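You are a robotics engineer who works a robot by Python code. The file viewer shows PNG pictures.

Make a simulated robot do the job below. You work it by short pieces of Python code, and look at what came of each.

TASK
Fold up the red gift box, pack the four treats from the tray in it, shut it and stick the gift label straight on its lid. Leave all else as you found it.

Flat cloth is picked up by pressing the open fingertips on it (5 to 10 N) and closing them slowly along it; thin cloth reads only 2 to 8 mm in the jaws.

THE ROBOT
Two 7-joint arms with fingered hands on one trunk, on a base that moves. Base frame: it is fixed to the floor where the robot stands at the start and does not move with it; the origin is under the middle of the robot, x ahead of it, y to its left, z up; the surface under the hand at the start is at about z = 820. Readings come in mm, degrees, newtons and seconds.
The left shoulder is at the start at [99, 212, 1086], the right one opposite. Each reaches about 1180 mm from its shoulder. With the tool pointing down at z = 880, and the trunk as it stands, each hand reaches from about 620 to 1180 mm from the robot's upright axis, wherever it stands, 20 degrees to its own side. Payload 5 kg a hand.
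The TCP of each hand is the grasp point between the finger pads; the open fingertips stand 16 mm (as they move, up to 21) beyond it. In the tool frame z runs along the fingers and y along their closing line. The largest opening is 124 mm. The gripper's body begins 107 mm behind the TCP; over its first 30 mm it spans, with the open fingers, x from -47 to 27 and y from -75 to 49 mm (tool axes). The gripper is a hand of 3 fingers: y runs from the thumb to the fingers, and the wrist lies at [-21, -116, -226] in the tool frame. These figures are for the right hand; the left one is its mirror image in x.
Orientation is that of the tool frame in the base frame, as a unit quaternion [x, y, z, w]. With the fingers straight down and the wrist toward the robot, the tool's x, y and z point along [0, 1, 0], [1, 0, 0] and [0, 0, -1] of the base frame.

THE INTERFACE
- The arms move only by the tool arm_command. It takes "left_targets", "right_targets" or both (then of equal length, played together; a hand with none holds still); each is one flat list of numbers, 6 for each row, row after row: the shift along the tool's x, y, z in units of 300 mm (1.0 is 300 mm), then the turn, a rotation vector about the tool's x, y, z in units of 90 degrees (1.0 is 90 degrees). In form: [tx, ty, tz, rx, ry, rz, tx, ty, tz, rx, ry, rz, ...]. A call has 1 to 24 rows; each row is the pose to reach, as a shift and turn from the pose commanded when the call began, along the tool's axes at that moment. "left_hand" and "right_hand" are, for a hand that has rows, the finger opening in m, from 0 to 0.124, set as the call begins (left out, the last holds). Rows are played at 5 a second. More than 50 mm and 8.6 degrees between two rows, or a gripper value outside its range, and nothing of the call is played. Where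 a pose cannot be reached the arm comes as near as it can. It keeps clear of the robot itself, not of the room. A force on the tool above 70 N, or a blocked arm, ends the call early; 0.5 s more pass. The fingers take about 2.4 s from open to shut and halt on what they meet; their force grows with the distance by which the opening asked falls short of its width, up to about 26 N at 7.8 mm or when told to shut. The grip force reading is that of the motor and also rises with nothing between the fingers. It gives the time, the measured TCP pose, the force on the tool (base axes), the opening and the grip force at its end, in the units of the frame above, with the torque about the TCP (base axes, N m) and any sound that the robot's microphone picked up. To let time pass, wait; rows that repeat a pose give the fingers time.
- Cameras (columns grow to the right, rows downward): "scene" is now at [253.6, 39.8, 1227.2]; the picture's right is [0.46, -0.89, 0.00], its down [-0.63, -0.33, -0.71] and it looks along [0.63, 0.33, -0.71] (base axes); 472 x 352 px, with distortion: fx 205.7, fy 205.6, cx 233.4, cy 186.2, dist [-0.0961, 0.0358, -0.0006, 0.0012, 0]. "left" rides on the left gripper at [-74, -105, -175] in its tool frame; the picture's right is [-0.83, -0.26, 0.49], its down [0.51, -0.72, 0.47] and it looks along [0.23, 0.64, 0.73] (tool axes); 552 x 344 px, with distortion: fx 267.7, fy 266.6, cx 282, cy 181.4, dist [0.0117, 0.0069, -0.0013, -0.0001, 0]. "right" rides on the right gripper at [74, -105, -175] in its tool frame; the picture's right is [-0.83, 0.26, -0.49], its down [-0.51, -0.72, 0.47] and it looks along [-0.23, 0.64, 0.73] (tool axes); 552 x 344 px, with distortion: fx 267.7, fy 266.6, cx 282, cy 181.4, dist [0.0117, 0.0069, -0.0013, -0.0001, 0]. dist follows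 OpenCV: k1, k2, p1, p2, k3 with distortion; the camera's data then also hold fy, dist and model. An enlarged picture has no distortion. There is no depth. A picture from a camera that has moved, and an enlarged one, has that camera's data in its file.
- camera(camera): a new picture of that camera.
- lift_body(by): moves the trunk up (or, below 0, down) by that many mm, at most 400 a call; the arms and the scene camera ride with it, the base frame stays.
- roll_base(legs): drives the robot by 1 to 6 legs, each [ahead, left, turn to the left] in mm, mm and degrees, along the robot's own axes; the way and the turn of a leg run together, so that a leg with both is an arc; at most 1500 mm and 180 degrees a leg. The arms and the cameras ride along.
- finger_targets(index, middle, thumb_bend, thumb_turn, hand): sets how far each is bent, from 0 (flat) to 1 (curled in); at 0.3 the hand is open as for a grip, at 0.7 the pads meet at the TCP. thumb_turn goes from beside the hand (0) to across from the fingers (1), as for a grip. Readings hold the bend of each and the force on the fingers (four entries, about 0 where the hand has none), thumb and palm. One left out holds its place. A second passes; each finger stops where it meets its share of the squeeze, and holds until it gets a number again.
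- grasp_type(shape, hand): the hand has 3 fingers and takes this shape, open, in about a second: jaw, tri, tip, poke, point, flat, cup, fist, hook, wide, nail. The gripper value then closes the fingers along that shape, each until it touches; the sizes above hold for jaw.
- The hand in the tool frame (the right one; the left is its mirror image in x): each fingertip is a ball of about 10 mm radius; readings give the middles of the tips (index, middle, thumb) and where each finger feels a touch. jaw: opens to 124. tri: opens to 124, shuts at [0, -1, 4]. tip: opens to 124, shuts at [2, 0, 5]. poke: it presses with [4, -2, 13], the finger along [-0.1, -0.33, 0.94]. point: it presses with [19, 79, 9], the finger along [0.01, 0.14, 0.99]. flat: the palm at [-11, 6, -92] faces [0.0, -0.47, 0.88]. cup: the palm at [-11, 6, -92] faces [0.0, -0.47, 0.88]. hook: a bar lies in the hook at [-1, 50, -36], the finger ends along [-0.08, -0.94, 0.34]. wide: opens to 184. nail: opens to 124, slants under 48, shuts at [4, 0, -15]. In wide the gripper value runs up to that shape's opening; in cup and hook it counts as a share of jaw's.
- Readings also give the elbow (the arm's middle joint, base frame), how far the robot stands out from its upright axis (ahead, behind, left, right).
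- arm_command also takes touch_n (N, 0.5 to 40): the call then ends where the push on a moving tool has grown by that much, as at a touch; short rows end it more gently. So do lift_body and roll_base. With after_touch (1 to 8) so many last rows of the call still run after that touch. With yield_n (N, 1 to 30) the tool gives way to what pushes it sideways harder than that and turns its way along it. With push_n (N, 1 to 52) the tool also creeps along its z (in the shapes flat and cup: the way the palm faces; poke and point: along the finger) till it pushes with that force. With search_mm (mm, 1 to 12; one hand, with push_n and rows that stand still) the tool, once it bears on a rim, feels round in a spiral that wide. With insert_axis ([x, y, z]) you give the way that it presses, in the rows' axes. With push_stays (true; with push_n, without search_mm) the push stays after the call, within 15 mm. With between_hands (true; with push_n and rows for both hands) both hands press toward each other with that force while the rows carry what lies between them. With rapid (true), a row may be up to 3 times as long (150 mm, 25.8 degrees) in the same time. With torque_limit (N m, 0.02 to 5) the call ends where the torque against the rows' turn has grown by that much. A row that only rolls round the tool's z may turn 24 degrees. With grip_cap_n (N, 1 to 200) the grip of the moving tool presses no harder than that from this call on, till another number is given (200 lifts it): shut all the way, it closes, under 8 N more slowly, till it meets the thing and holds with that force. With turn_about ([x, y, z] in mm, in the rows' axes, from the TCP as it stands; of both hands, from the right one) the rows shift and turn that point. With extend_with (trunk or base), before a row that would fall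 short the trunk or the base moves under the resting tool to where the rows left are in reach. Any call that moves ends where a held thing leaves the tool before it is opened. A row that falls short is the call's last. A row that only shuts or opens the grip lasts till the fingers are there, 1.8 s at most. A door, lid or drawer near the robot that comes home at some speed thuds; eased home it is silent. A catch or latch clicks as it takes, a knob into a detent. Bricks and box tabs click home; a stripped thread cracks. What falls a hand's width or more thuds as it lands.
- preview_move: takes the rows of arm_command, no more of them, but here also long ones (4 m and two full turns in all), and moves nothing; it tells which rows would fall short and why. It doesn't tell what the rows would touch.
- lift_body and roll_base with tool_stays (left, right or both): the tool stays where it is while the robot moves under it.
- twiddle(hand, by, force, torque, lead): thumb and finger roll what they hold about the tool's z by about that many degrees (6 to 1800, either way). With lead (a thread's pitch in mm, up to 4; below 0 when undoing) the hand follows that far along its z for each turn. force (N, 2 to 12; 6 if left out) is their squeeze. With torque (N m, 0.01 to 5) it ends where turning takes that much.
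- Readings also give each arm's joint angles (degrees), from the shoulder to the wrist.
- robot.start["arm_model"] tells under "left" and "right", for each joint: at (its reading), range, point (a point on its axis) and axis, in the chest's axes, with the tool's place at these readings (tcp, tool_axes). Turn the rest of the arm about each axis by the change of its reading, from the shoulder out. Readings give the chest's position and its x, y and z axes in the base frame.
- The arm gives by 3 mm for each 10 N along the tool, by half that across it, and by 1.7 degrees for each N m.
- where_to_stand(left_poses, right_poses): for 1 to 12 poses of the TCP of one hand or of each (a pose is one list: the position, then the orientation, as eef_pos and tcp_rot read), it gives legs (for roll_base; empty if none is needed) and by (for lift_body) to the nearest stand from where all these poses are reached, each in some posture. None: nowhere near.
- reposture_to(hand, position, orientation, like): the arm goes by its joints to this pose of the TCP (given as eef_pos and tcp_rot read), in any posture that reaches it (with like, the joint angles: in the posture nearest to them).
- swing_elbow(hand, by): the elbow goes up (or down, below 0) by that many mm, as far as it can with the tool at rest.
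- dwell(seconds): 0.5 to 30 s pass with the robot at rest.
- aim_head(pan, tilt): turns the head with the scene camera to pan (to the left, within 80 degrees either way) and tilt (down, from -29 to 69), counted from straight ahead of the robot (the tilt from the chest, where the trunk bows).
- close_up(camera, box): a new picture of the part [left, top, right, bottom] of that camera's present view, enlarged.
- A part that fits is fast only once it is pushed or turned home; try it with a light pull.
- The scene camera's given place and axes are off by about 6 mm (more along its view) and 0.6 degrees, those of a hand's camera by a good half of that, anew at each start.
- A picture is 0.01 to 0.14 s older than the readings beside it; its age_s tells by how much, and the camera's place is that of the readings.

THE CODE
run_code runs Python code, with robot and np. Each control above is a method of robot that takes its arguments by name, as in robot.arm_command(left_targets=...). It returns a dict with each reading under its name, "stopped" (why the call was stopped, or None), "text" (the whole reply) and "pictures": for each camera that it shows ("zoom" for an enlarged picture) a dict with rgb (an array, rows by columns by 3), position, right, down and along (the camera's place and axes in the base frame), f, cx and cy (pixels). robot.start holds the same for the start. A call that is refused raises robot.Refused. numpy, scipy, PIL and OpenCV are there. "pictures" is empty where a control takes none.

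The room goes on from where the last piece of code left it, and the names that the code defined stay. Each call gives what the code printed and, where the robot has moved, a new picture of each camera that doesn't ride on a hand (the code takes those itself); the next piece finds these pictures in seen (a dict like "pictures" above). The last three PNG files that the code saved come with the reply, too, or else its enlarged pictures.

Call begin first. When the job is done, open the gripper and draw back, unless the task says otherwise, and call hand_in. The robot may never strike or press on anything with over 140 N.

Request:
begin()

```text
The code runs in /workdir/runs/start0.
time: 0.0
left_eef_pos: [441.8, 567.1, 1022.1]
left_tcp_rot: [0.707, 0.707, -0.001, -0.001]
left_ft_force: [0.3, 0.2, 0.4]
left_wrist_torque: [-0.01, -0.02, -0.01]
left_gripper_width: 123.6
left_gripper_force: 0.0
left_shape: jaw
left_bend: [0.3, 0.3, 0.3, 0.97]
left_finger forces: [0.0, 0.0, 0.0, 0.0, 0.0, 0.0]
left_fingertips: [[-9.3, 71.2, 4.1], [15.9, 71.2, 5.5], [-0.7, -73.1, 2.0]]
left_joint angles: [15.8, 63.4, 67.4, 128.1, 83.2, -104.1, 13.5]
left_elbow: [50.8, 654.8, 906.5]
right_eef_pos: [680.3, 112.5, 1056.6]
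right_tcp_rot: [0.707, 0.707, -0.001, -0.001]
right_ft_force: [0.3, -0.2, 0.0]
right_wrist_torque: [0.02, -0.01, 0.0]
right_gripper_width: 123.5
right_gripper_force: 0.2
right_shape: jaw
right_bend: [0.3, 0.3, 0.3, 0.97]
right_finger forces: [0.1, 0.1, 0.0, 0.0, 0.1, 0.1]
right_fingertips: [[8.9, 71.2, 4.1], [-15.5, 72.1, 5.1], [0.0, -72.0, 2.5]]
right_joint angles: [122.6, 14.5, -61.0, 109.7, 55.2, -115.2, 77.0]
right_elbow: [567.9, -300.9, 1075.0]
trunk travel left (down, up): [-275.0, 288.0]
robot x, y, heading: [2.7, 0.1, -0.1]
stands out: [776.0, 297.0, 732.0, 381.0]
chest position: [82.9, 0.2, 1097.7]
chest axes: [[0.8074, 0.0, -0.59], [0.0, 1.0, 0.0], [0.59, 0.0, 0.8074]]
head pan, tilt: [27.7, 44.9]
at 0 s; pictures: scene
```

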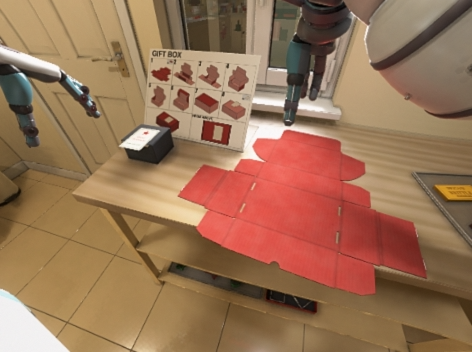

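```python
from PIL import Image
import json
def save(p,name,scale=1):
    im=Image.fromarray(p['rgb'] if isinstance(p,dict) else p)
    if scale!=1: im=im.resize((int(im.width*scale),int(im.height*scale)),Image.LANCZOS)
    im.save(name)
print(robot.start.keys())
print({k:v for k,v in robot.start['pictures']['scene'].items() if k!='rgb'})
print(robot.start['arm_model'])
r=robot.close_up(camera='scene',box=[140,40,270,155])
print(r['text'])
save(r['pictures']['zoom'],'a.png')
print(r['pictures']['zoom']['rgb'].shape)
r=robot.close_up(camera='scene',box=[170,115,440,315])
save(r['pictures']['zoom'],'b.png')
```

```text
dict_keys(['stopped', 'text', 'time', 'left_eef_pos', 'left_tcp_rot', 'left_ft_force', 'left_wrist_torque', 'left_gripper_width', 'left_gripper_force', 'left_shape', 'left_bend', 'left_finger forces', 'left_fingertips', 'left_joint angles', 'left_elbow', 'right_eef_pos', 'right_tcp_rot', 'right_ft_force', 'right_wrist_torque', 'right_gripper_width', 'right_gripper_force', 'right_shape', 'right_bend', 'right_finger forces', 'right_fingertips', 'right_joint angles', 'right_elbow', 'trunk travel left (down, up)', 'robot x, y, heading', 'stands out', 'chest position', 'chest axes', 'head pan, tilt', 'pictures', 'arm_model'])
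{'position': array([ 253.6,   39.8, 1227.2]), 'right': array([ 0.4649, -0.8854,  0.    ]), 'down': array([-0.6251, -0.3283, -0.7081]), 'along': array([ 0.6269,  0.3292, -0.7061]), 'f': 205.7, 'cx': 233.4, 'cy': 186.2, 'fy': 205.6, 'dist': array([-0.0961,  0.0358, -0.0006,  0.0012,  0.    ]), 'model': 'radial', 'age_s': 0.09}
{'left': {'at': [15.78, 63.43, 67.39, 128.09, 83.19, -104.14, 13.53], 'range': [[-66.0, 170.0], [-23.0, 147.0], [-147.0, 147.0], [2.0, 144.0], [-164.0, 164.0], [-115.0, 115.0], [-172.0, 172.0]], 'point': [[20.0, 128.0, 0.0], [20.0, 211.7, 0.0], [37.4, 340.1, -61.8], [83.4, 654.4, -173.6], [95.6, 656.8, -28.3], [107.5, 588.7, 263.9], [160.1, 588.7, 247.9]], 'axis': [[0.0, -1.0, 0.0], [0.9623, 0.0, 0.2719], [-0.1216, -0.8944, 0.4304], [0.9819, -0.1719, -0.0799], [-0.0395, 0.2268, -0.9731], [-0.0678, -0.9723, -0.2238], [-0.9571, 0.0, 0.2898]], 'slides': [False, False, False, False, False, False, False], 'tcp': [334.0, 567.4, 150.1], 'tool_axes': [[0.0, 1.0, 0.0], [0.8074, 0.0, 0.59], [0.59, 0.0, -0.8074]]}, 'right': {'at': [122.64, 14.47, -61.03, 109.73, 55.25, -115.16, 76.96], 'range': [[-66.0, 170.0], [-23.0, 147.0], [-147.0, 147.0], [2.0, 144.0], [-164.0, 164.0], [-115.0, 115.0], [-172.0, 172.0]], 'point': [[20.0, -127.9, 0.0], [20.0, -211.7, 0.0], [137.0, -247.6, 75.0], [407.3, -300.9, 268.7], [384.7, -174.5, 337.8], [280.3, 90.3, 433.5], [332.9, 90.3, 417.6]], 'axis': [[0.0, -1.0, 0.0], [0.5394, 0.0, -0.842], [0.8153, -0.2499, 0.5223], [-0.5739, -0.469, 0.6714], [-0.3479, 0.8817, 0.3186], [0.282, -0.2257, 0.9325], [0.9572, 0.0, -0.2895]], 'slides': [False, False, False, False, False, False, False], 'tcp': [506.8, 111.7, 319.8], 'tool_axes': [[0.0, 1.0, 0.0], [0.8072, 0.0, 0.5902], [0.5902, 0.0, -0.8072]]}}
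2.85 times; it has an f, cx and cy of its own
(351, 472, 3)
at 0 s; pictures: a.png, b.png
```

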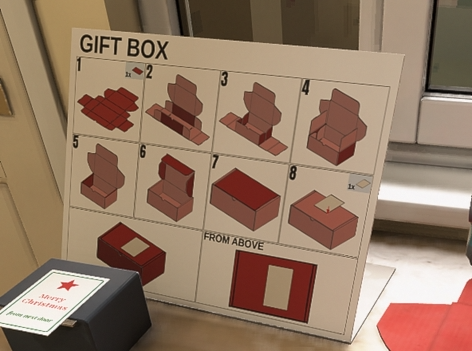

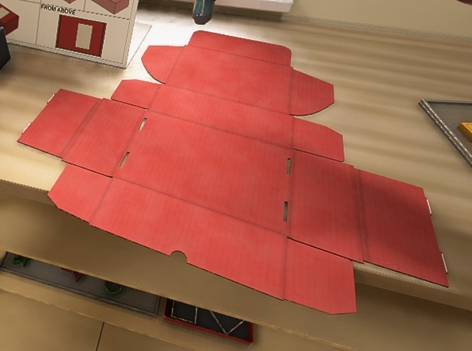

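```python
def zoom(cam,box,name,scale=2):
    r=robot.close_up(camera=cam,box=box)
    p=r['pictures']['zoom']; save(p,name,scale); return p
zoom('scene',[146,52,205,90],'a.png')
zoom('scene',[196,52,260,98],'b.png')
zoom('scene',[142,80,205,120],'c.png')
```

```text
at 0 s; pictures: a.png, b.png, c.png
```

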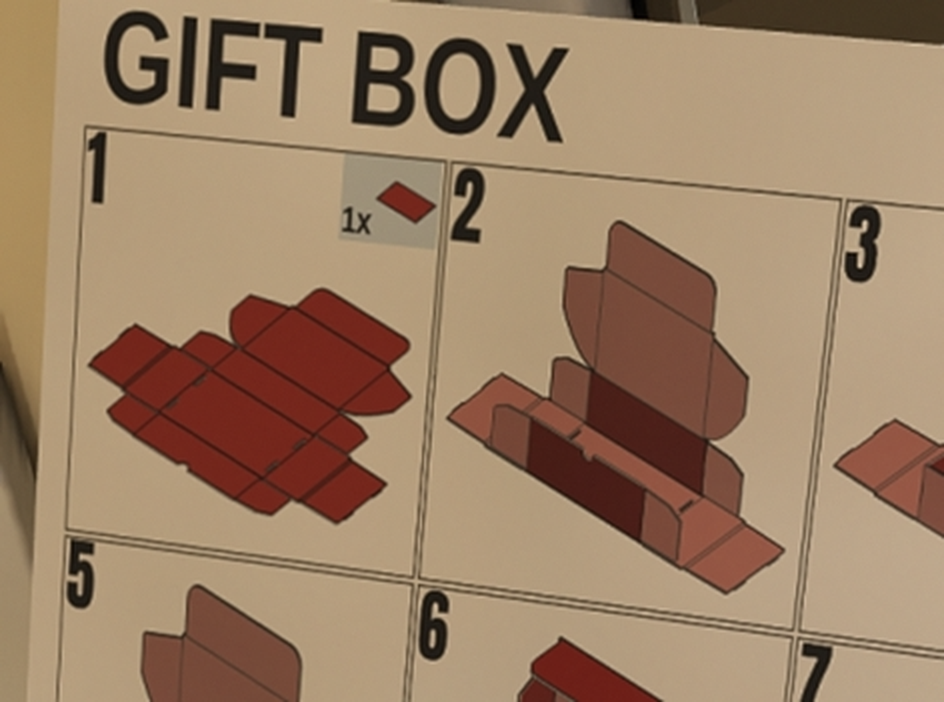

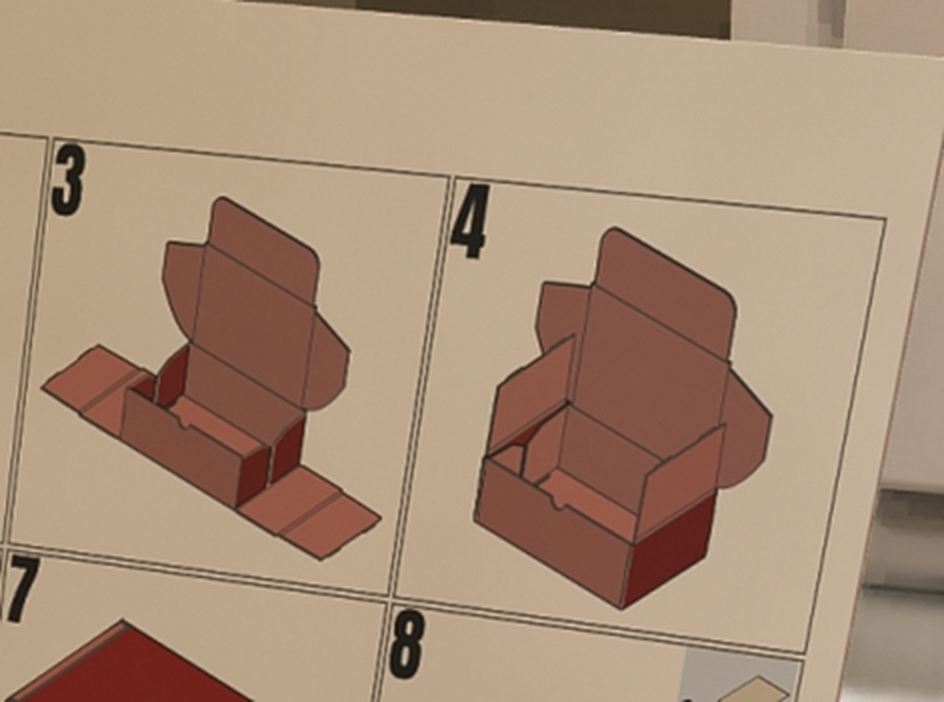

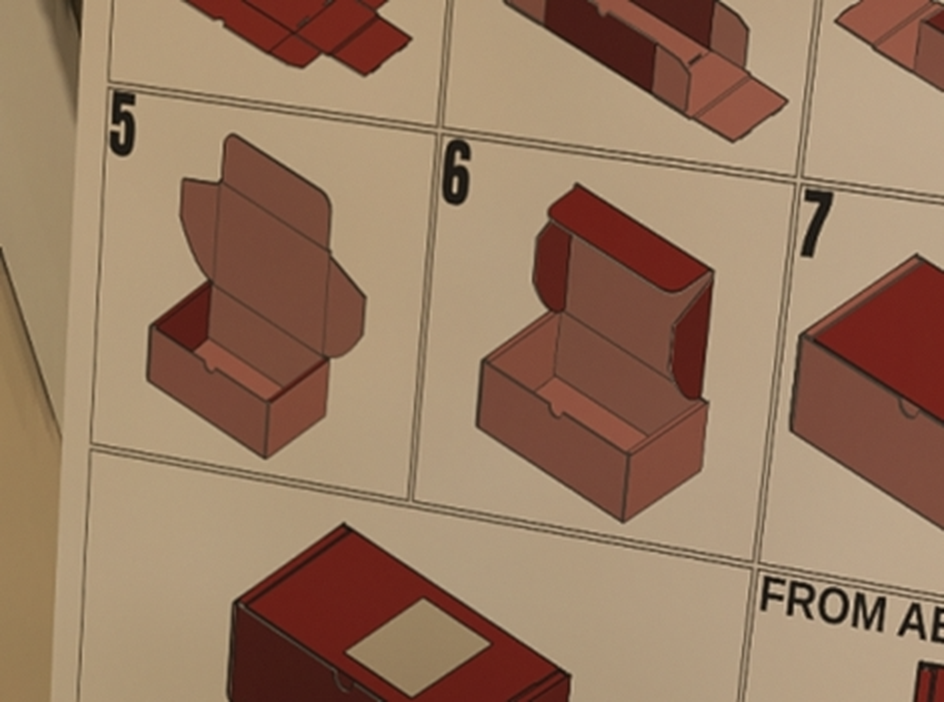

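```python
zoom('scene',[190,85,255,150],'a.png')
p=robot.camera(camera='left')['pictures']['left']; save(p,'b.png',1.5)
p=robot.camera(camera='right')['pictures']['right']; save(p,'c.png',1.5)
```

```text
at 0 s; pictures: a.png, b.png, c.png
```

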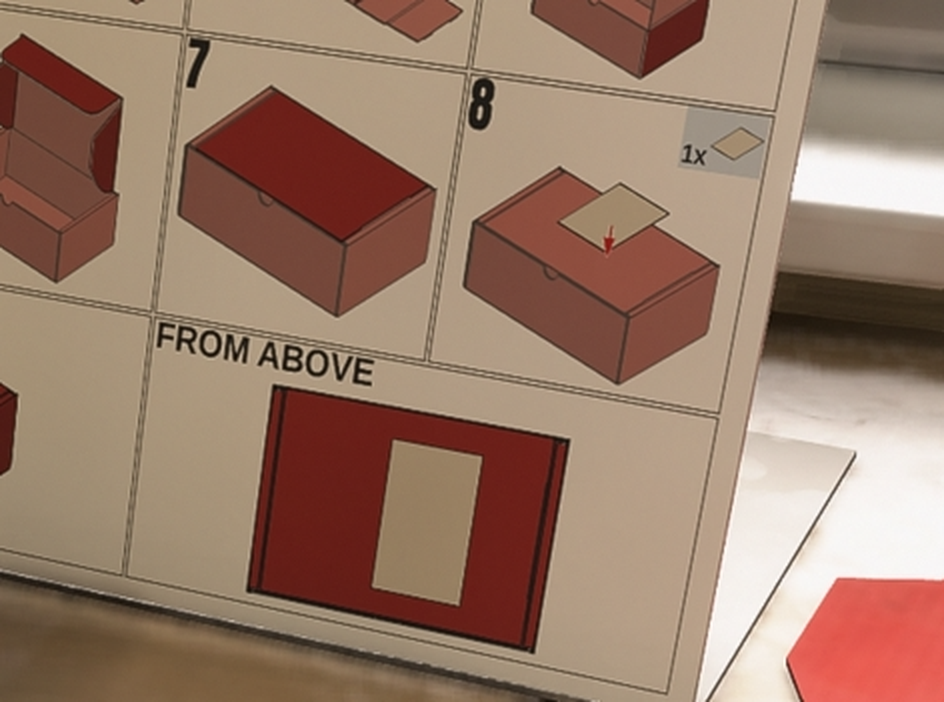

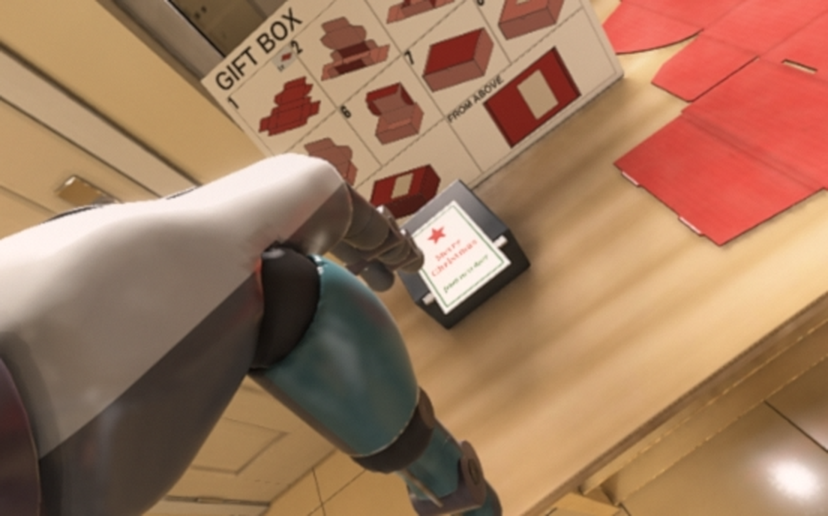

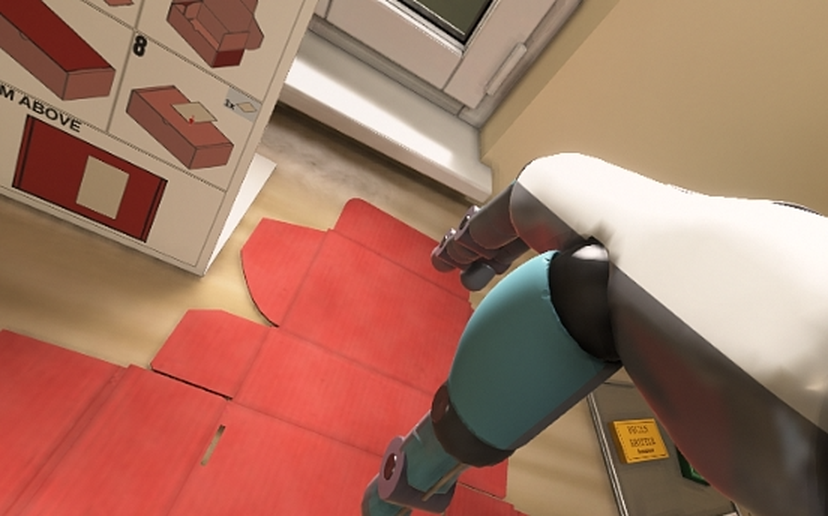

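```python
r=robot.aim_head(pan=0,tilt=45); print(r['text']); 
p0=robot.camera(camera='scene')['pictures']['scene']; save(p0,'a.png',2)
print({k:v for k,v in p0.items() if k!='rgb'})
r=robot.aim_head(pan=-30,tilt=42)
p1=robot.camera(camera='scene')['pictures']['scene']; save(p1,'b.png',2)
```

```text
time: 1.3
left_eef_pos: [441.8, 567.1, 1022.1]
left_tcp_rot: [0.707, 0.707, -0.001, -0.001]
left_ft_force: [0.5, 0.1, -0.2]
left_wrist_torque: [-0.02, -0.02, -0.02]
left_gripper_width: 123.6
left_gripper_force: 0.1
left_shape: jaw
left_bend: [0.3, 0.3, 0.3, 0.97]
left_finger forces: [0.1, 0.0, 0.0, 0.0, 0.0, 0.1]
left_fingertips: [[-9.3, 71.2, 4.1], [15.9, 71.2, 5.5], [-0.7, -73.1, 2.0]]
left_joint angles: [15.8, 63.4, 67.4, 128.1, 83.2, -104.1, 13.5]
left_elbow: [50.8, 654.8, 906.5]
right_eef_pos: [680.3, 112.5, 1056.6]
right_tcp_rot: [0.707, 0.707, -0.001, -0.001]
right_ft_force: [0.0, 0.3, -0.1]
right_wrist_torque: [-0.01, 0.0, -0.01]
right_gripper_width: 123.7
right_gripper_force: 0.1
right_shape: jaw
right_bend: [0.3, 0.3, 0.3, 0.97]
right_finger forces: [0.0, 0.1, 0.0, 0.0, 0.0, 0.1]
right_fingertips: [[8.9, 71.2, 4.1], [-15.5, 72.1, 5.1], [0.0, -72.0, 2.5]]
right_joint angles: [122.6, 14.5, -61.0, 109.7, 55.2, -115.2, 77.0]
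right_elbow: [567.9, -300.9, 1075.0]
trunk travel left (down, up): [-275.0, 288.0]
robot x, y, heading: [2.7, 0.1, -0.1]
stands out: [776.0, 297.0, 732.0, 381.0]
chest position: [82.9, 0.2, 1097.7]
chest axes: [[0.8074, 0.0, -0.59], [0.0, 1.0, 0.0], [0.59, 0.0, 0.8074]]
head pan, tilt: [0.1, 44.9]
{'position': array([2.6340e+02, 2.0000e-01, 1.2272e+03]), 'right': array([ 0.0018, -1.    ,  0.    ]), 'down': array([-0.7061, -0.0013, -0.7082]), 'along': array([ 0.7082,  0.0013, -0.7061]), 'f': 205.7, 'cx': 233.4, 'cy': 186.2, 'fy': 205.6, 'dist': array([-0.0961,  0.0358, -0.0006,  0.0012,  0.    ]), 'model': 'radial', 'age_s': 0.105}
at 3 s; pictures: scene, a.png, b.png
```

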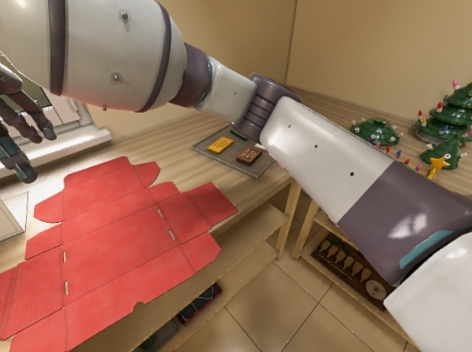

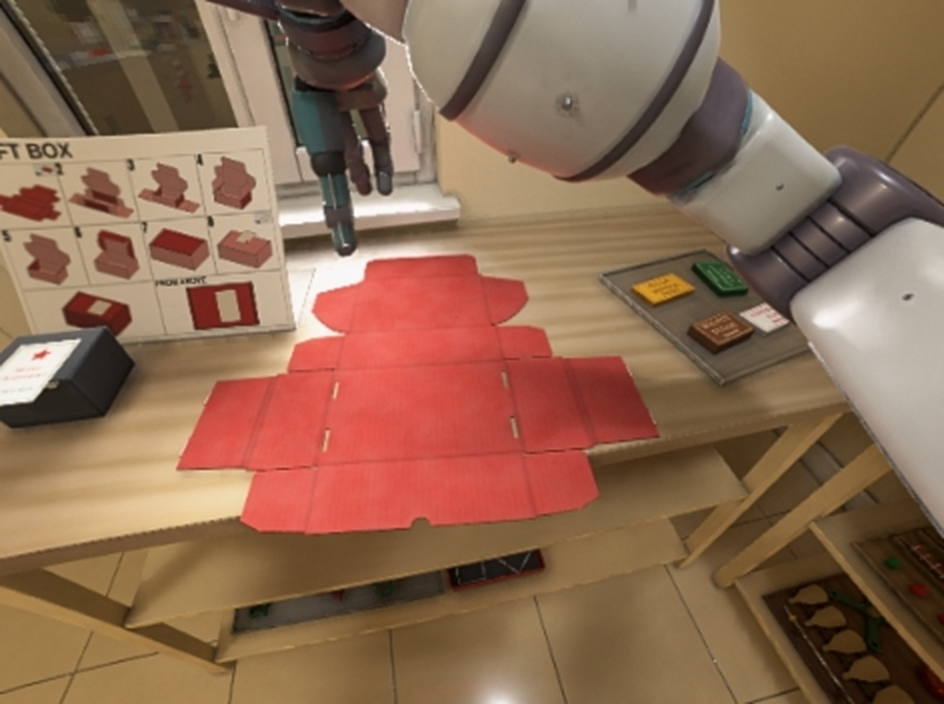

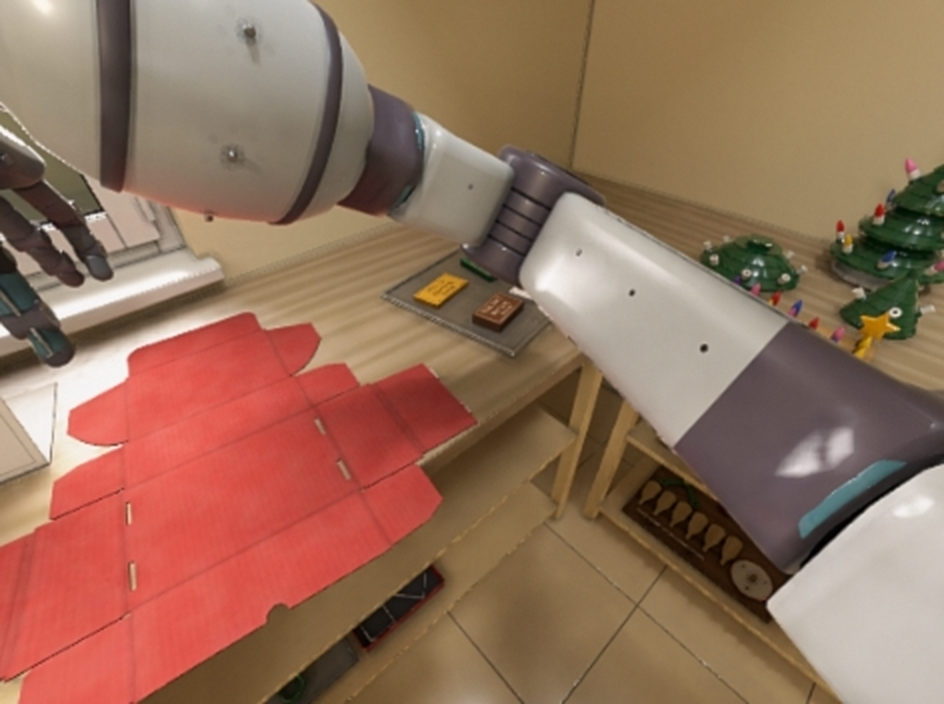

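```python
import cv2
from scipy.spatial.transform import Rotation as R, Slerp
np.set_printoptions(precision=1,suppress=True,linewidth=160)
def camK(p):
    K=np.array([[p['f'],0,p['cx']],[0,p.get('fy',p['f']),p['cy']],[0,0,1.]])
    d=np.array(p['dist'],float) if 'dist' in p and p['dist'] is not None else np.zeros(5)
    M=np.array([p['right'],p['down'],p['along']],float)
    return K,d,M
def proj(p,X):
    K,d,M=camK(p); X=np.atleast_2d(np.array(X,float))
    c=(X-np.array(p['position']))@M.T
    x=c[:,0]/c[:,2]; y=c[:,1]/c[:,2]; r2=x*x+y*y
    k=1+d[0]*r2+d[1]*r2**2+d[4]*r2**3
    xd=x*k+2*d[2]*x*y+d[3]*(r2+2*x*x); yd=y*k+d[2]*(r2+2*y*y)+2*d[3]*x*y
    uv=np.stack([K[0,0]*xd+K[0,2],K[1,1]*yd+K[1,2]],1)
    uv[c[:,2]<=0]=-1e4
    return uv
def ray(p,uv):
    K,d,M=camK(p)
    n=cv2.undistortPointsIter(np.array(uv,float).reshape(-1,1,2),K,d,None,None,(3,100,1e-9)).reshape(-1,2)
    v=np.c_[n,np.ones(len(n))]@M
    return v/np.linalg.norm(v,axis=1,keepdims=True)
def onz(p,uv,z):
    v=ray(p,uv); o=np.array(p['position']); t=(z-o[2])/v[:,2]
    return o+v*t[:,None]
def tri(obs):
    A=np.zeros((3,3));b=np.zeros(3)
    for p,uv in obs:
        v=ray(p,[uv])[0]; P=np.eye(3)-np.outer(v,v); A+=P; b+=P@np.array(p['position'])
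    X=np.linalg.solve(A,b)
    res=[np.linalg.norm(np.cross(X-np.array(p['position']),ray(p,[uv])[0])) for p,uv in obs]
    return X,np.array(res)
def ortho(p,x0,x1,y0,y1,z,s=1.0,grid=50,name=None):
    # image up = +x, image left = +y
    H=int((x1-x0)*s);W=int((y1-y0)*s)
    xs=x1-(np.arange(H))/s; ys=y1-(np.arange(W))/s
    X=np.stack(np.meshgrid(xs,ys,indexing='ij'),-1).reshape(-1,2)
    uv=proj(p,np.c_[X,np.full(len(X),z)]).astype(np.float32).reshape(H,W,2)
    im=cv2.remap(p['rgb'],uv[...,0],uv[...,1],cv2.INTER_CUBIC)
    im=np.ascontiguousarray(im)
    if grid:
        for x in range(int(np.ceil(x0/grid))*grid,int(x1),grid):
            v=int(round((x1-x)*s)); 
            for y in range(int(np.ceil(y0/grid))*grid,int(y1),grid):
                u=int(round((y1-y)*s)); cv2.drawMarker(im,(u,v),(0,255,255),cv2.MARKER_CROSS,6,1)
            cv2.putText(im,str(x),(2,v+4),0,0.4,(0,0,255),1)
        for y in range(int(np.ceil(y0/grid))*grid,int(y1),grid):
            u=int(round((y1-y)*s)); cv2.putText(im,str(y),(u-12,12),0,0.4,(0,0,255),1)
    if name: save(im,name)
    return im
r=robot.aim_head(pan=0,tilt=48)
pz=robot.close_up(camera='scene',box=[80,100,345,270])['pictures']['zoom']
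ortho(pz,400,950,-350,400,821,1.5,name='a.png');
pz2=robot.close_up(camera='scene',box=[290,95,430,200])['pictures']['zoom']; save(pz2,'b.png',2)
```

```text
at 4 s; pictures: scene, a.png, b.png
```

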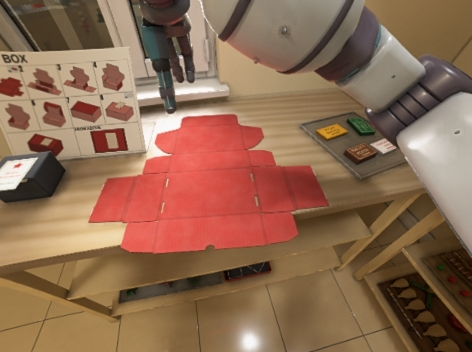

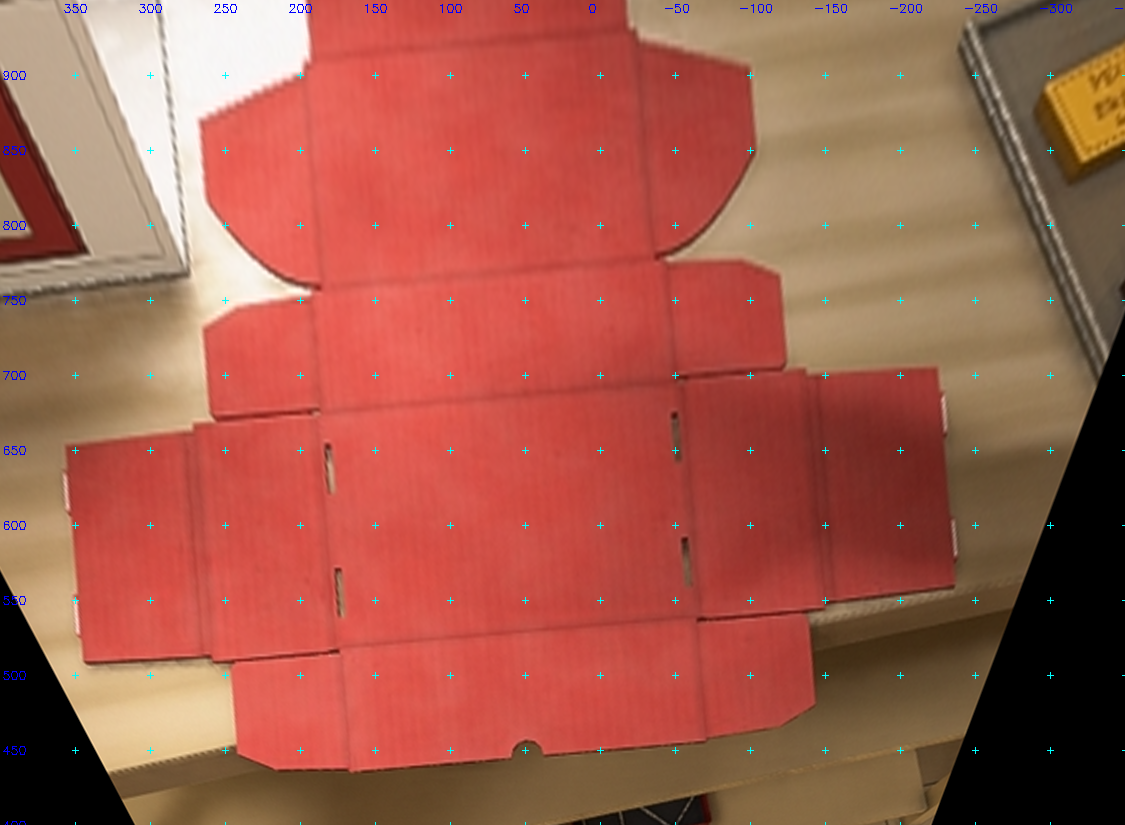

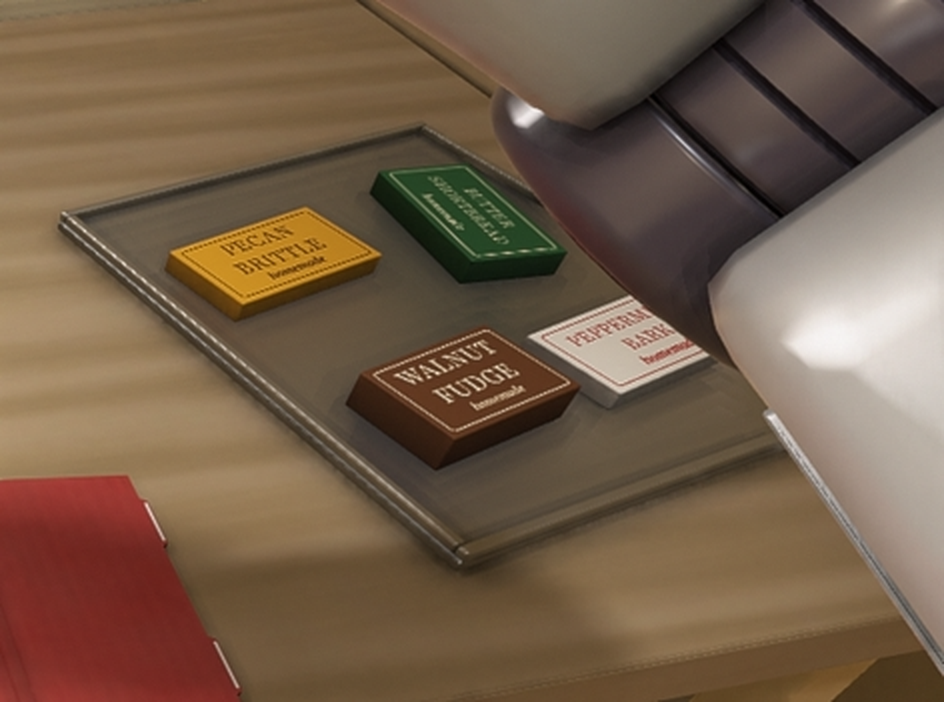

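```python
import time
zoom('scene',[80,165,160,260],'a.png')
zoom('scene',[255,150,340,250],'b.png')
zoom('scene',[140,105,280,185],'c.png')
```

```text
at 4 s; pictures: a.png, b.png, c.png
```

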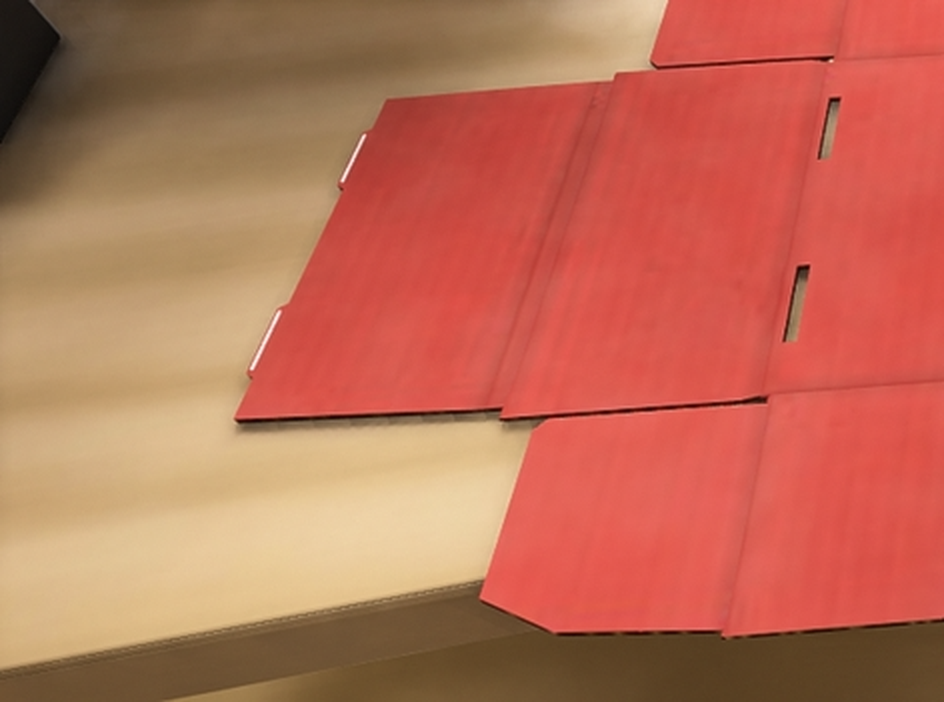

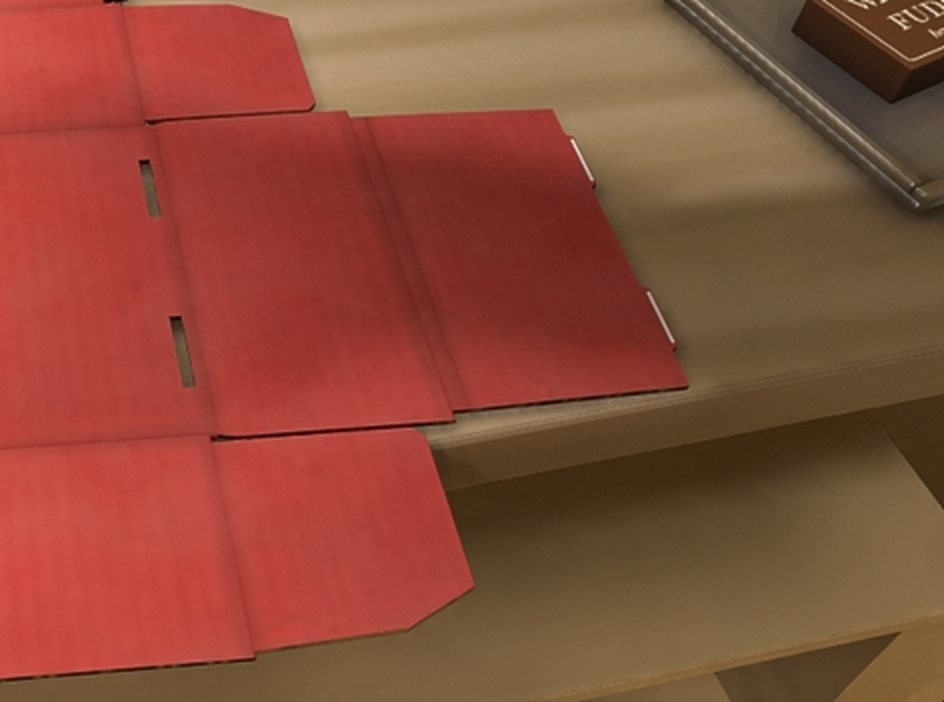

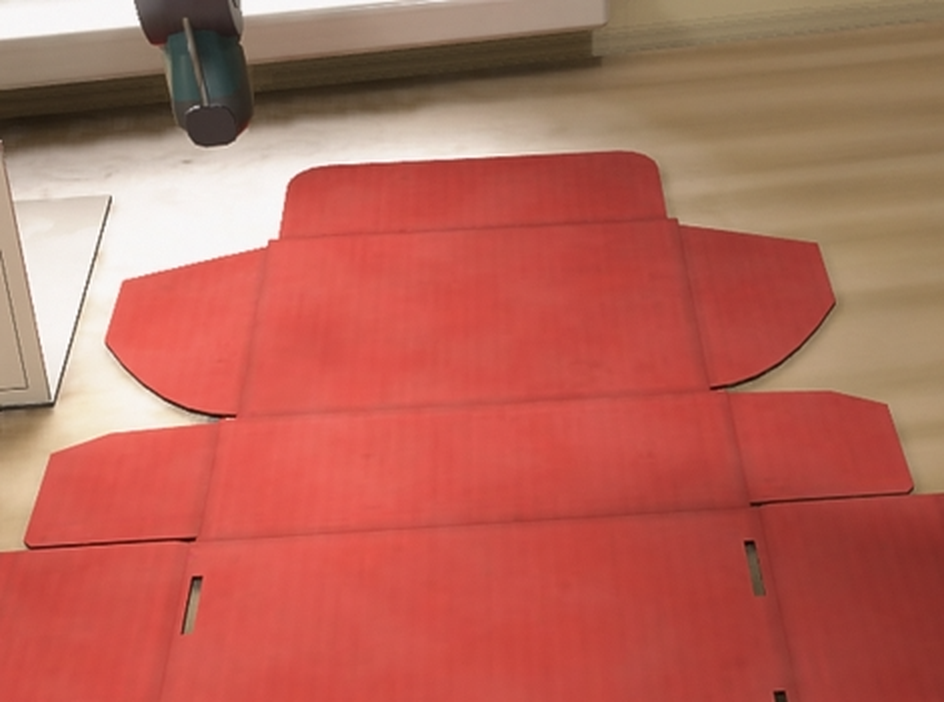

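```python
S={}   # last readings
CMD={} # commanded poses
def upd(r):
    S.update({k:v for k,v in r.items() if k not in('pictures',)})
    return r
upd(robot.aim_head(pan=0,tilt=48))
def meas(h): return np.array(S[h+'_eef_pos'],float),R.from_quat(S[h+'_tcp_rot'])
for h in('left','right'): CMD[h]=meas(h)
AM=robot.start['arm_model']
def chest():
    return np.array(S['chest position'],float),np.array(S['chest axes'],float).T
def fk(h,q,ch=None):
    m=AM[h]; Rm=np.eye(3); t=np.zeros(3); pts=[];axs=[]
    for i in range(7):
        a=np.array(m['axis'][i]);a=a/np.linalg.norm(a);p=np.array(m['point'][i])
        pts.append(Rm@p+t); axs.append(Rm@a)
        Ri=R.from_rotvec(a*np.radians(q[i]-m['at'][i])).as_matrix()
        t=t+Rm@(p-Ri@p); Rm=Rm@Ri
    tcp=Rm@np.array(m['tcp'])+t; T=Rm@np.array(m['tool_axes']).T
    c,C=ch if ch is not None else chest()
    return C@tcp+c,C@T,np.array(pts)@C.T+c,np.array(axs)@C.T
for h in('left','right'):
    tcp,T,pts,axs=fk(h,S[h+'_joint angles']); print(h,tcp,S[h+'_eef_pos']); print(pts); print(np.round(T,2).tolist())
    print('in tool',(pts-tcp)@T)
print(robot.preview_move(right_targets=[0,0,0.5,0,0,0])['text'])
print(robot.preview_move(right_targets=[-0.3,-0.3,0.75,0,0,0]))
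```

```text
left [ 441.2  567.5 1021.9] [441.8, 567.1, 1022.1]
[[  99.   128.2 1085.9]
 [  99.   211.9 1085.9]
 [  76.6  340.3 1025.7]
 [  47.8  654.5  908.1]
 [ 143.3  657.  1018.3]
 [ 325.2  589.  1247.3]
 [ 358.3  588.9 1203.4]]
[[0.0, 1.0, 0.0], [1.0, -0.0, -0.0], [-0.0, 0.0, -1.0]]
in tool [[-439.5 -341.8  -64.3]
 [-355.8 -341.9  -64.3]
 [-227.5 -364.4   -4.1]
 [  86.8 -393.6  113.3]
 [  89.3 -297.9    3.3]
 [  21.3 -115.7 -225.5]
 [  21.3  -82.7 -181.6]]
right [ 681.3  111.4 1056.8] [680.3, 112.4, 1056.6]
[[  99.  -127.7 1085.9]
 [  99.  -211.5 1085.9]
 [ 237.7 -247.5 1077.3]
 [ 570.2 -301.  1074. ]
 [ 592.9 -174.6 1143.2]
 [ 565.5   90.1 1282.2]
 [ 598.6   90.1 1238.3]]
[[0.0, 1.0, 0.0], [1.0, -0.0, 0.0], [0.0, 0.0, -1.0]]
in tool [[-240.4 -581.6  -29.3]
 [-324.2 -581.4  -29.3]
 [-359.9 -442.7  -20.8]
 [-412.6 -110.1  -17.5]
 [-286.2  -87.7  -86.6]
 [ -21.4 -115.7 -225.5]
 [ -21.4  -82.7 -181.6]]
every row is in reach
right fingertips at the last pose, as now bent (base frame): [[752.0, 121.0, 903.0], [753.0, 96.0, 902.0], [609.0, 112.0, 905.0]]
{'stopped': None, 'text': 'every row is in reach\nright fingertips at the last pose, as now bent (base frame): [[662.0, 31.0, 828.0], [663.0, 6.0, 827.0], [519.0, 22.0, 830.0]]', 'every row is in reach': '', 'right fingertips at the last pose, as now bent (base frame)': [[662.0, 31.0, 828.0], [663.0, 6.0, 827.0], [519.0, 22.0, 830.0]], 'pictures': {}}
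at 5 s; pictures: scene
```

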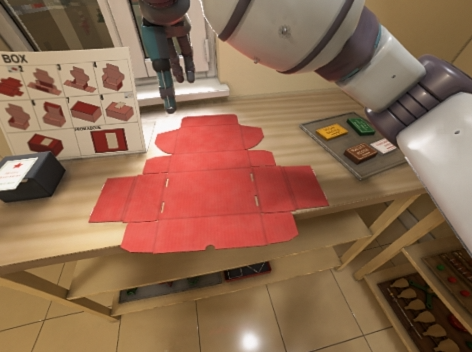

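```python
def brief(r=None):
    out=[]
    for h in('left','right'):
        p,_=meas(h)
        out.append(f"{h[0]} p={p} F={np.array(S[h+'_ft_force'])} w={S[h+'_gripper_width']} ff={S[h+'_finger forces']} q={np.round(S[h+'_joint angles']).astype(int).tolist()}")
    print('\n'.join(out))
    if r is not None:
        if r.get('stopped'): print('STOPPED:',r['stopped'])
        known=('time','left_','right_','trunk travel','robot x','stands out','chest','head pan')
        for l in r['text'].split('\n'):
            if not l.startswith(known): print('  >',l)
def sync(h=None):
    for k in ([h] if h else ('left','right')): CMD[k]=meas(k)
def rowof(h,p,Rt):
    p0,R0=CMD[h]
    return np.r_[R0.inv().apply(np.array(p,float)-p0)/300,(R0.inv()*Rt).as_rotvec()/(np.pi/2)]
def interp(a,b,n):
    sl=Slerp([0,1],R.concatenate([a[1],b[1]]))
    return [(a[0]+(np.array(b[0],float)-a[0])*t,sl(t)) for t in np.arange(1,n+1)/n]
def nsteps(a,b,step,astep):
    return max(1,int(np.ceil(max(np.linalg.norm(np.array(b[0],float)-a[0])/step,np.degrees((a[1].inv()*b[1]).magnitude())/astep)-1e-6)))
def play(L=None,Rr=None,lh=None,rh=None,quiet=False,**kw):
    """lists of poses, equal length; split in calls of 24"""
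    n=len(L) if L else len(Rr); r=None
    for i in range(0,n,24):
        a={}
        if L: a['left_targets']=np.concatenate([rowof('left',*x) for x in L[i:i+24]]).tolist()
        if Rr: a['right_targets']=np.concatenate([rowof('right',*x) for x in Rr[i:i+24]]).tolist()
        if lh is not None and i==0: a['left_hand']=lh
        if rh is not None and i==0: a['right_hand']=rh
        r=upd(robot.arm_command(**a,**kw))
        odd=bool(r['stopped']) or any(k in kw for k in('push_n','yield_n','search_mm'))
        for h,P in(('left',L),('right',Rr)):
            if P:
                tgt=P[i:i+24][-1]; m=meas(h)
                err=np.linalg.norm(m[0]-tgt[0]); aerr=np.degrees((m[1].inv()*tgt[1]).magnitude())
                if odd or err>12 or aerr>5:
                    if not odd: print('!! off target',h,err,aerr); odd=True
                    CMD[h]=m
                else: CMD[h]=(np.array(tgt[0],float),tgt[1])
        if odd and (r['stopped'] or not any(k in kw for k in('push_n','yield_n','search_mm'))): break
    if not quiet: brief(r)
    else:
        if r['stopped']: print('STOPPED',r['stopped'])
        for l in r['text'].split('\n'):
            if 'sound' in l or 'heard' in l: print('  >',l)
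    return r
def paths(L=None,Rr=None,step=40,astep=7.5):
    """waypoint lists -> dense lists"""
    n=len(L) if L else len(Rr); oL=[];oR=[]; a={'left':CMD['left'],'right':CMD['right']}
    for i in range(n):
        k=max(nsteps(a['left'],L[i],step,astep) if L else 1,nsteps(a['right'],Rr[i],step,astep) if Rr else 1)
        if L: oL+=interp(a['left'],L[i],k); a['left']=(np.array(L[i][0],float),L[i][1])
        if Rr: oR+=interp(a['right'],Rr[i],k); a['right']=(np.array(Rr[i][0],float),Rr[i][1])
    return (oL or None),(oR or None)
def go(L=None,Rr=None,step=40,astep=7.5,**kw):
    if L is not None and isinstance(L,tuple): L=[L]
    if Rr is not None and isinstance(Rr,tuple): Rr=[Rr]
    a,b=paths(L,Rr,step,astep); return play(a,b,**kw)
def goh(h,W,hand=None,**kw):
    return go(L=W,lh=hand,**kw) if h=='left' else go(Rr=W,rh=hand,**kw)
def prev(L=None,Rr=None):
    if L is not None and isinstance(L,tuple): L=[L]
    if Rr is not None and isinstance(Rr,tuple): Rr=[Rr]
    a={}
    if L: a['left_targets']=np.concatenate([rowof('left',*x) for x in L]).tolist()
    if Rr: a['right_targets']=np.concatenate([rowof('right',*x) for x in Rr]).tolist()
    t=robot.preview_move(**a)['text']; print('\n'.join(l for l in t.split('\n') if 'fingertips at' not in l)); return t
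RD=R.from_matrix(np.array([[0,1,0],[1,0,0],[0,0,-1.]]).T)
def ori(yaw=0,pitch=0,roll=0):
    """tool down; yaw about z (wrist->fingers heading, left +); pitch>0 tips the fingers forward/up; roll about heading"""
    return R.from_euler('z',yaw,degrees=True)*R.from_euler('x',roll,degrees=True)*R.from_euler('y',-pitch,degrees=True)*RD
def tips(h):
    p,Rt=meas(h); return p+Rt.apply(np.array(S[h+'_fingertips'],float))
def cam(c,name=None,scale=1.6):
    p=robot.camera(camera=c)['pictures'][c]
    if name: save(p,name,scale)
    return p
r=upd(robot.lift_body(by=150)); sync(); print(r['text'])
```

```text
time: 7.5
left_eef_pos: [442.7, 568.0, 1171.0]
left_tcp_rot: [0.707, 0.707, -0.001, 0.0]
left_ft_force: [-0.6, 0.0, 0.2]
left_wrist_torque: [-0.02, 0.0, 0.0]
left_gripper_width: 123.6
left_gripper_force: 0.1
left_shape: jaw
left_bend: [0.3, 0.3, 0.3, 0.97]
left_finger forces: [0.1, 0.0, 0.0, 0.0, 0.0, 0.0]
left_fingertips: [[-9.3, 71.2, 4.1], [15.9, 71.2, 5.5], [-0.7, -73.1, 2.0]]
left_joint angles: [19.6, 63.6, 57.2, 125.9, 79.9, -107.5, 13.6]
left_elbow: [66.8, 654.2, 1044.1]
right_eef_pos: [682.8, 112.9, 1206.7]
right_tcp_rot: [0.707, 0.707, -0.001, -0.001]
right_ft_force: [0.5, 0.7, -0.2]
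right_wrist_torque: [-0.01, -0.01, 0.02]
right_gripper_width: 123.7
right_gripper_force: 0.1
right_shape: jaw
right_bend: [0.3, 0.3, 0.3, 0.97]
right_finger forces: [0.0, 0.0, 0.0, 0.0, 0.0, 0.1]
right_fingertips: [[8.9, 71.2, 4.1], [-15.5, 72.1, 5.1], [0.0, -72.0, 2.5]]
right_joint angles: [113.1, 13.2, -58.9, 106.0, 52.4, -115.1, 72.5]
right_elbow: [545.8, -290.9, 1208.0]
trunk travel left (down, up): [-425.0, 138.0]
robot x, y, heading: [2.8, 0.1, -0.1]
stands out: [777.0, 262.0, 734.0, 371.0]
chest position: [56.5, -0.2, 1238.6]
chest axes: [[0.8833, -0.0001, -0.4688], [0.0, 1.0, -0.0002], [0.4688, 0.0002, 0.8833]]
head pan, tilt: [0.0, 48.0]
at 7 s; pictures: scene
```

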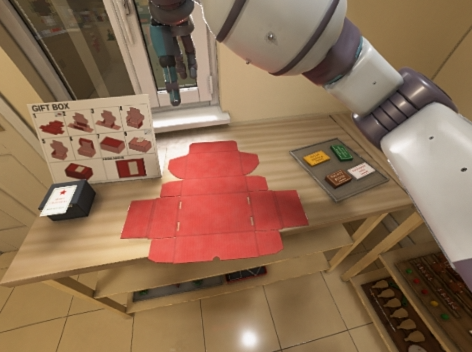

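```python
pzB=robot.close_up(camera='scene',box=[110,130,320,275])['pictures']['zoom']
print(pzB['position'])
ortho(pzB,400,1020,-300,400,821,1.4,name='a.png');
T=(np.array([560,20,1120.]),ori(90,0,0))
prev(Rr=[(np.array([650,-100,1150.]),ori(45)),T])
```

```text
[ 222.3    0.2 1376.5]
every row is in reach
at 7 s; pictures: scene, a.png
```

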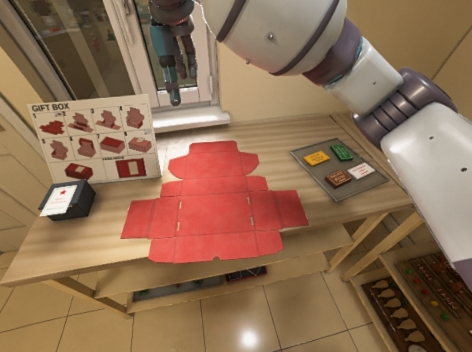

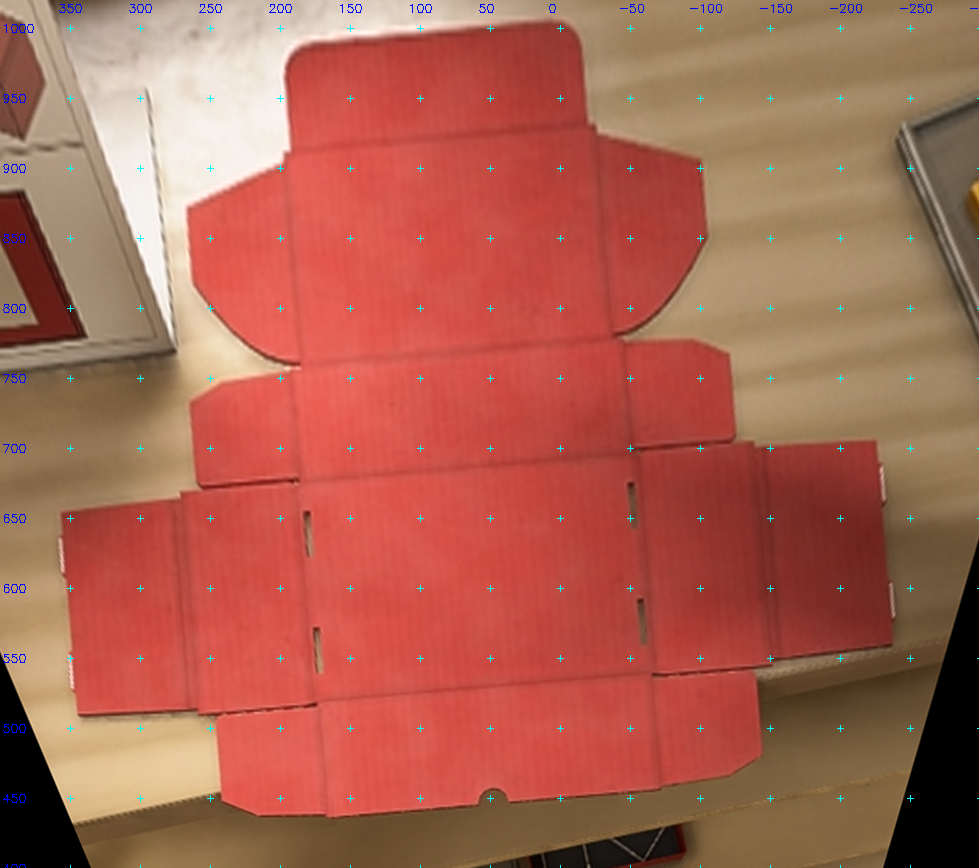

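```python
go(Rr=[(np.array([650,-100,1150.]),ori(45)),(np.array([560,20,1080.]),ori(90,0,0))])
upd(robot.aim_head(pan=0,tilt=10))
p=cam('scene','a.png',2)
print(proj(p,[CMD['right'][0]]))
```

```text
l p=[ 440.7  567.  1171.7] F=[ 0.1 -0.7 -0.9] w=123.6 ff=[0.1, 0.0, 0.0, 0.1, 0.0, 0.0] q=[20, 64, 57, 126, 80, -107, 14]
r p=[ 559.3   19.3 1080.9] F=[-0.4 -0.6 -0.2] w=123.8 ff=[0.1, 0.0, 0.0, 0.0, 0.0, 0.1] q=[98, 37, -57, 120, 94, -79, -12]
  > right joints allow a turn about the tool's z of: [200.0, -170.0]
[[223.1 339.7]]
at 12 s; pictures: scene, a.png
```

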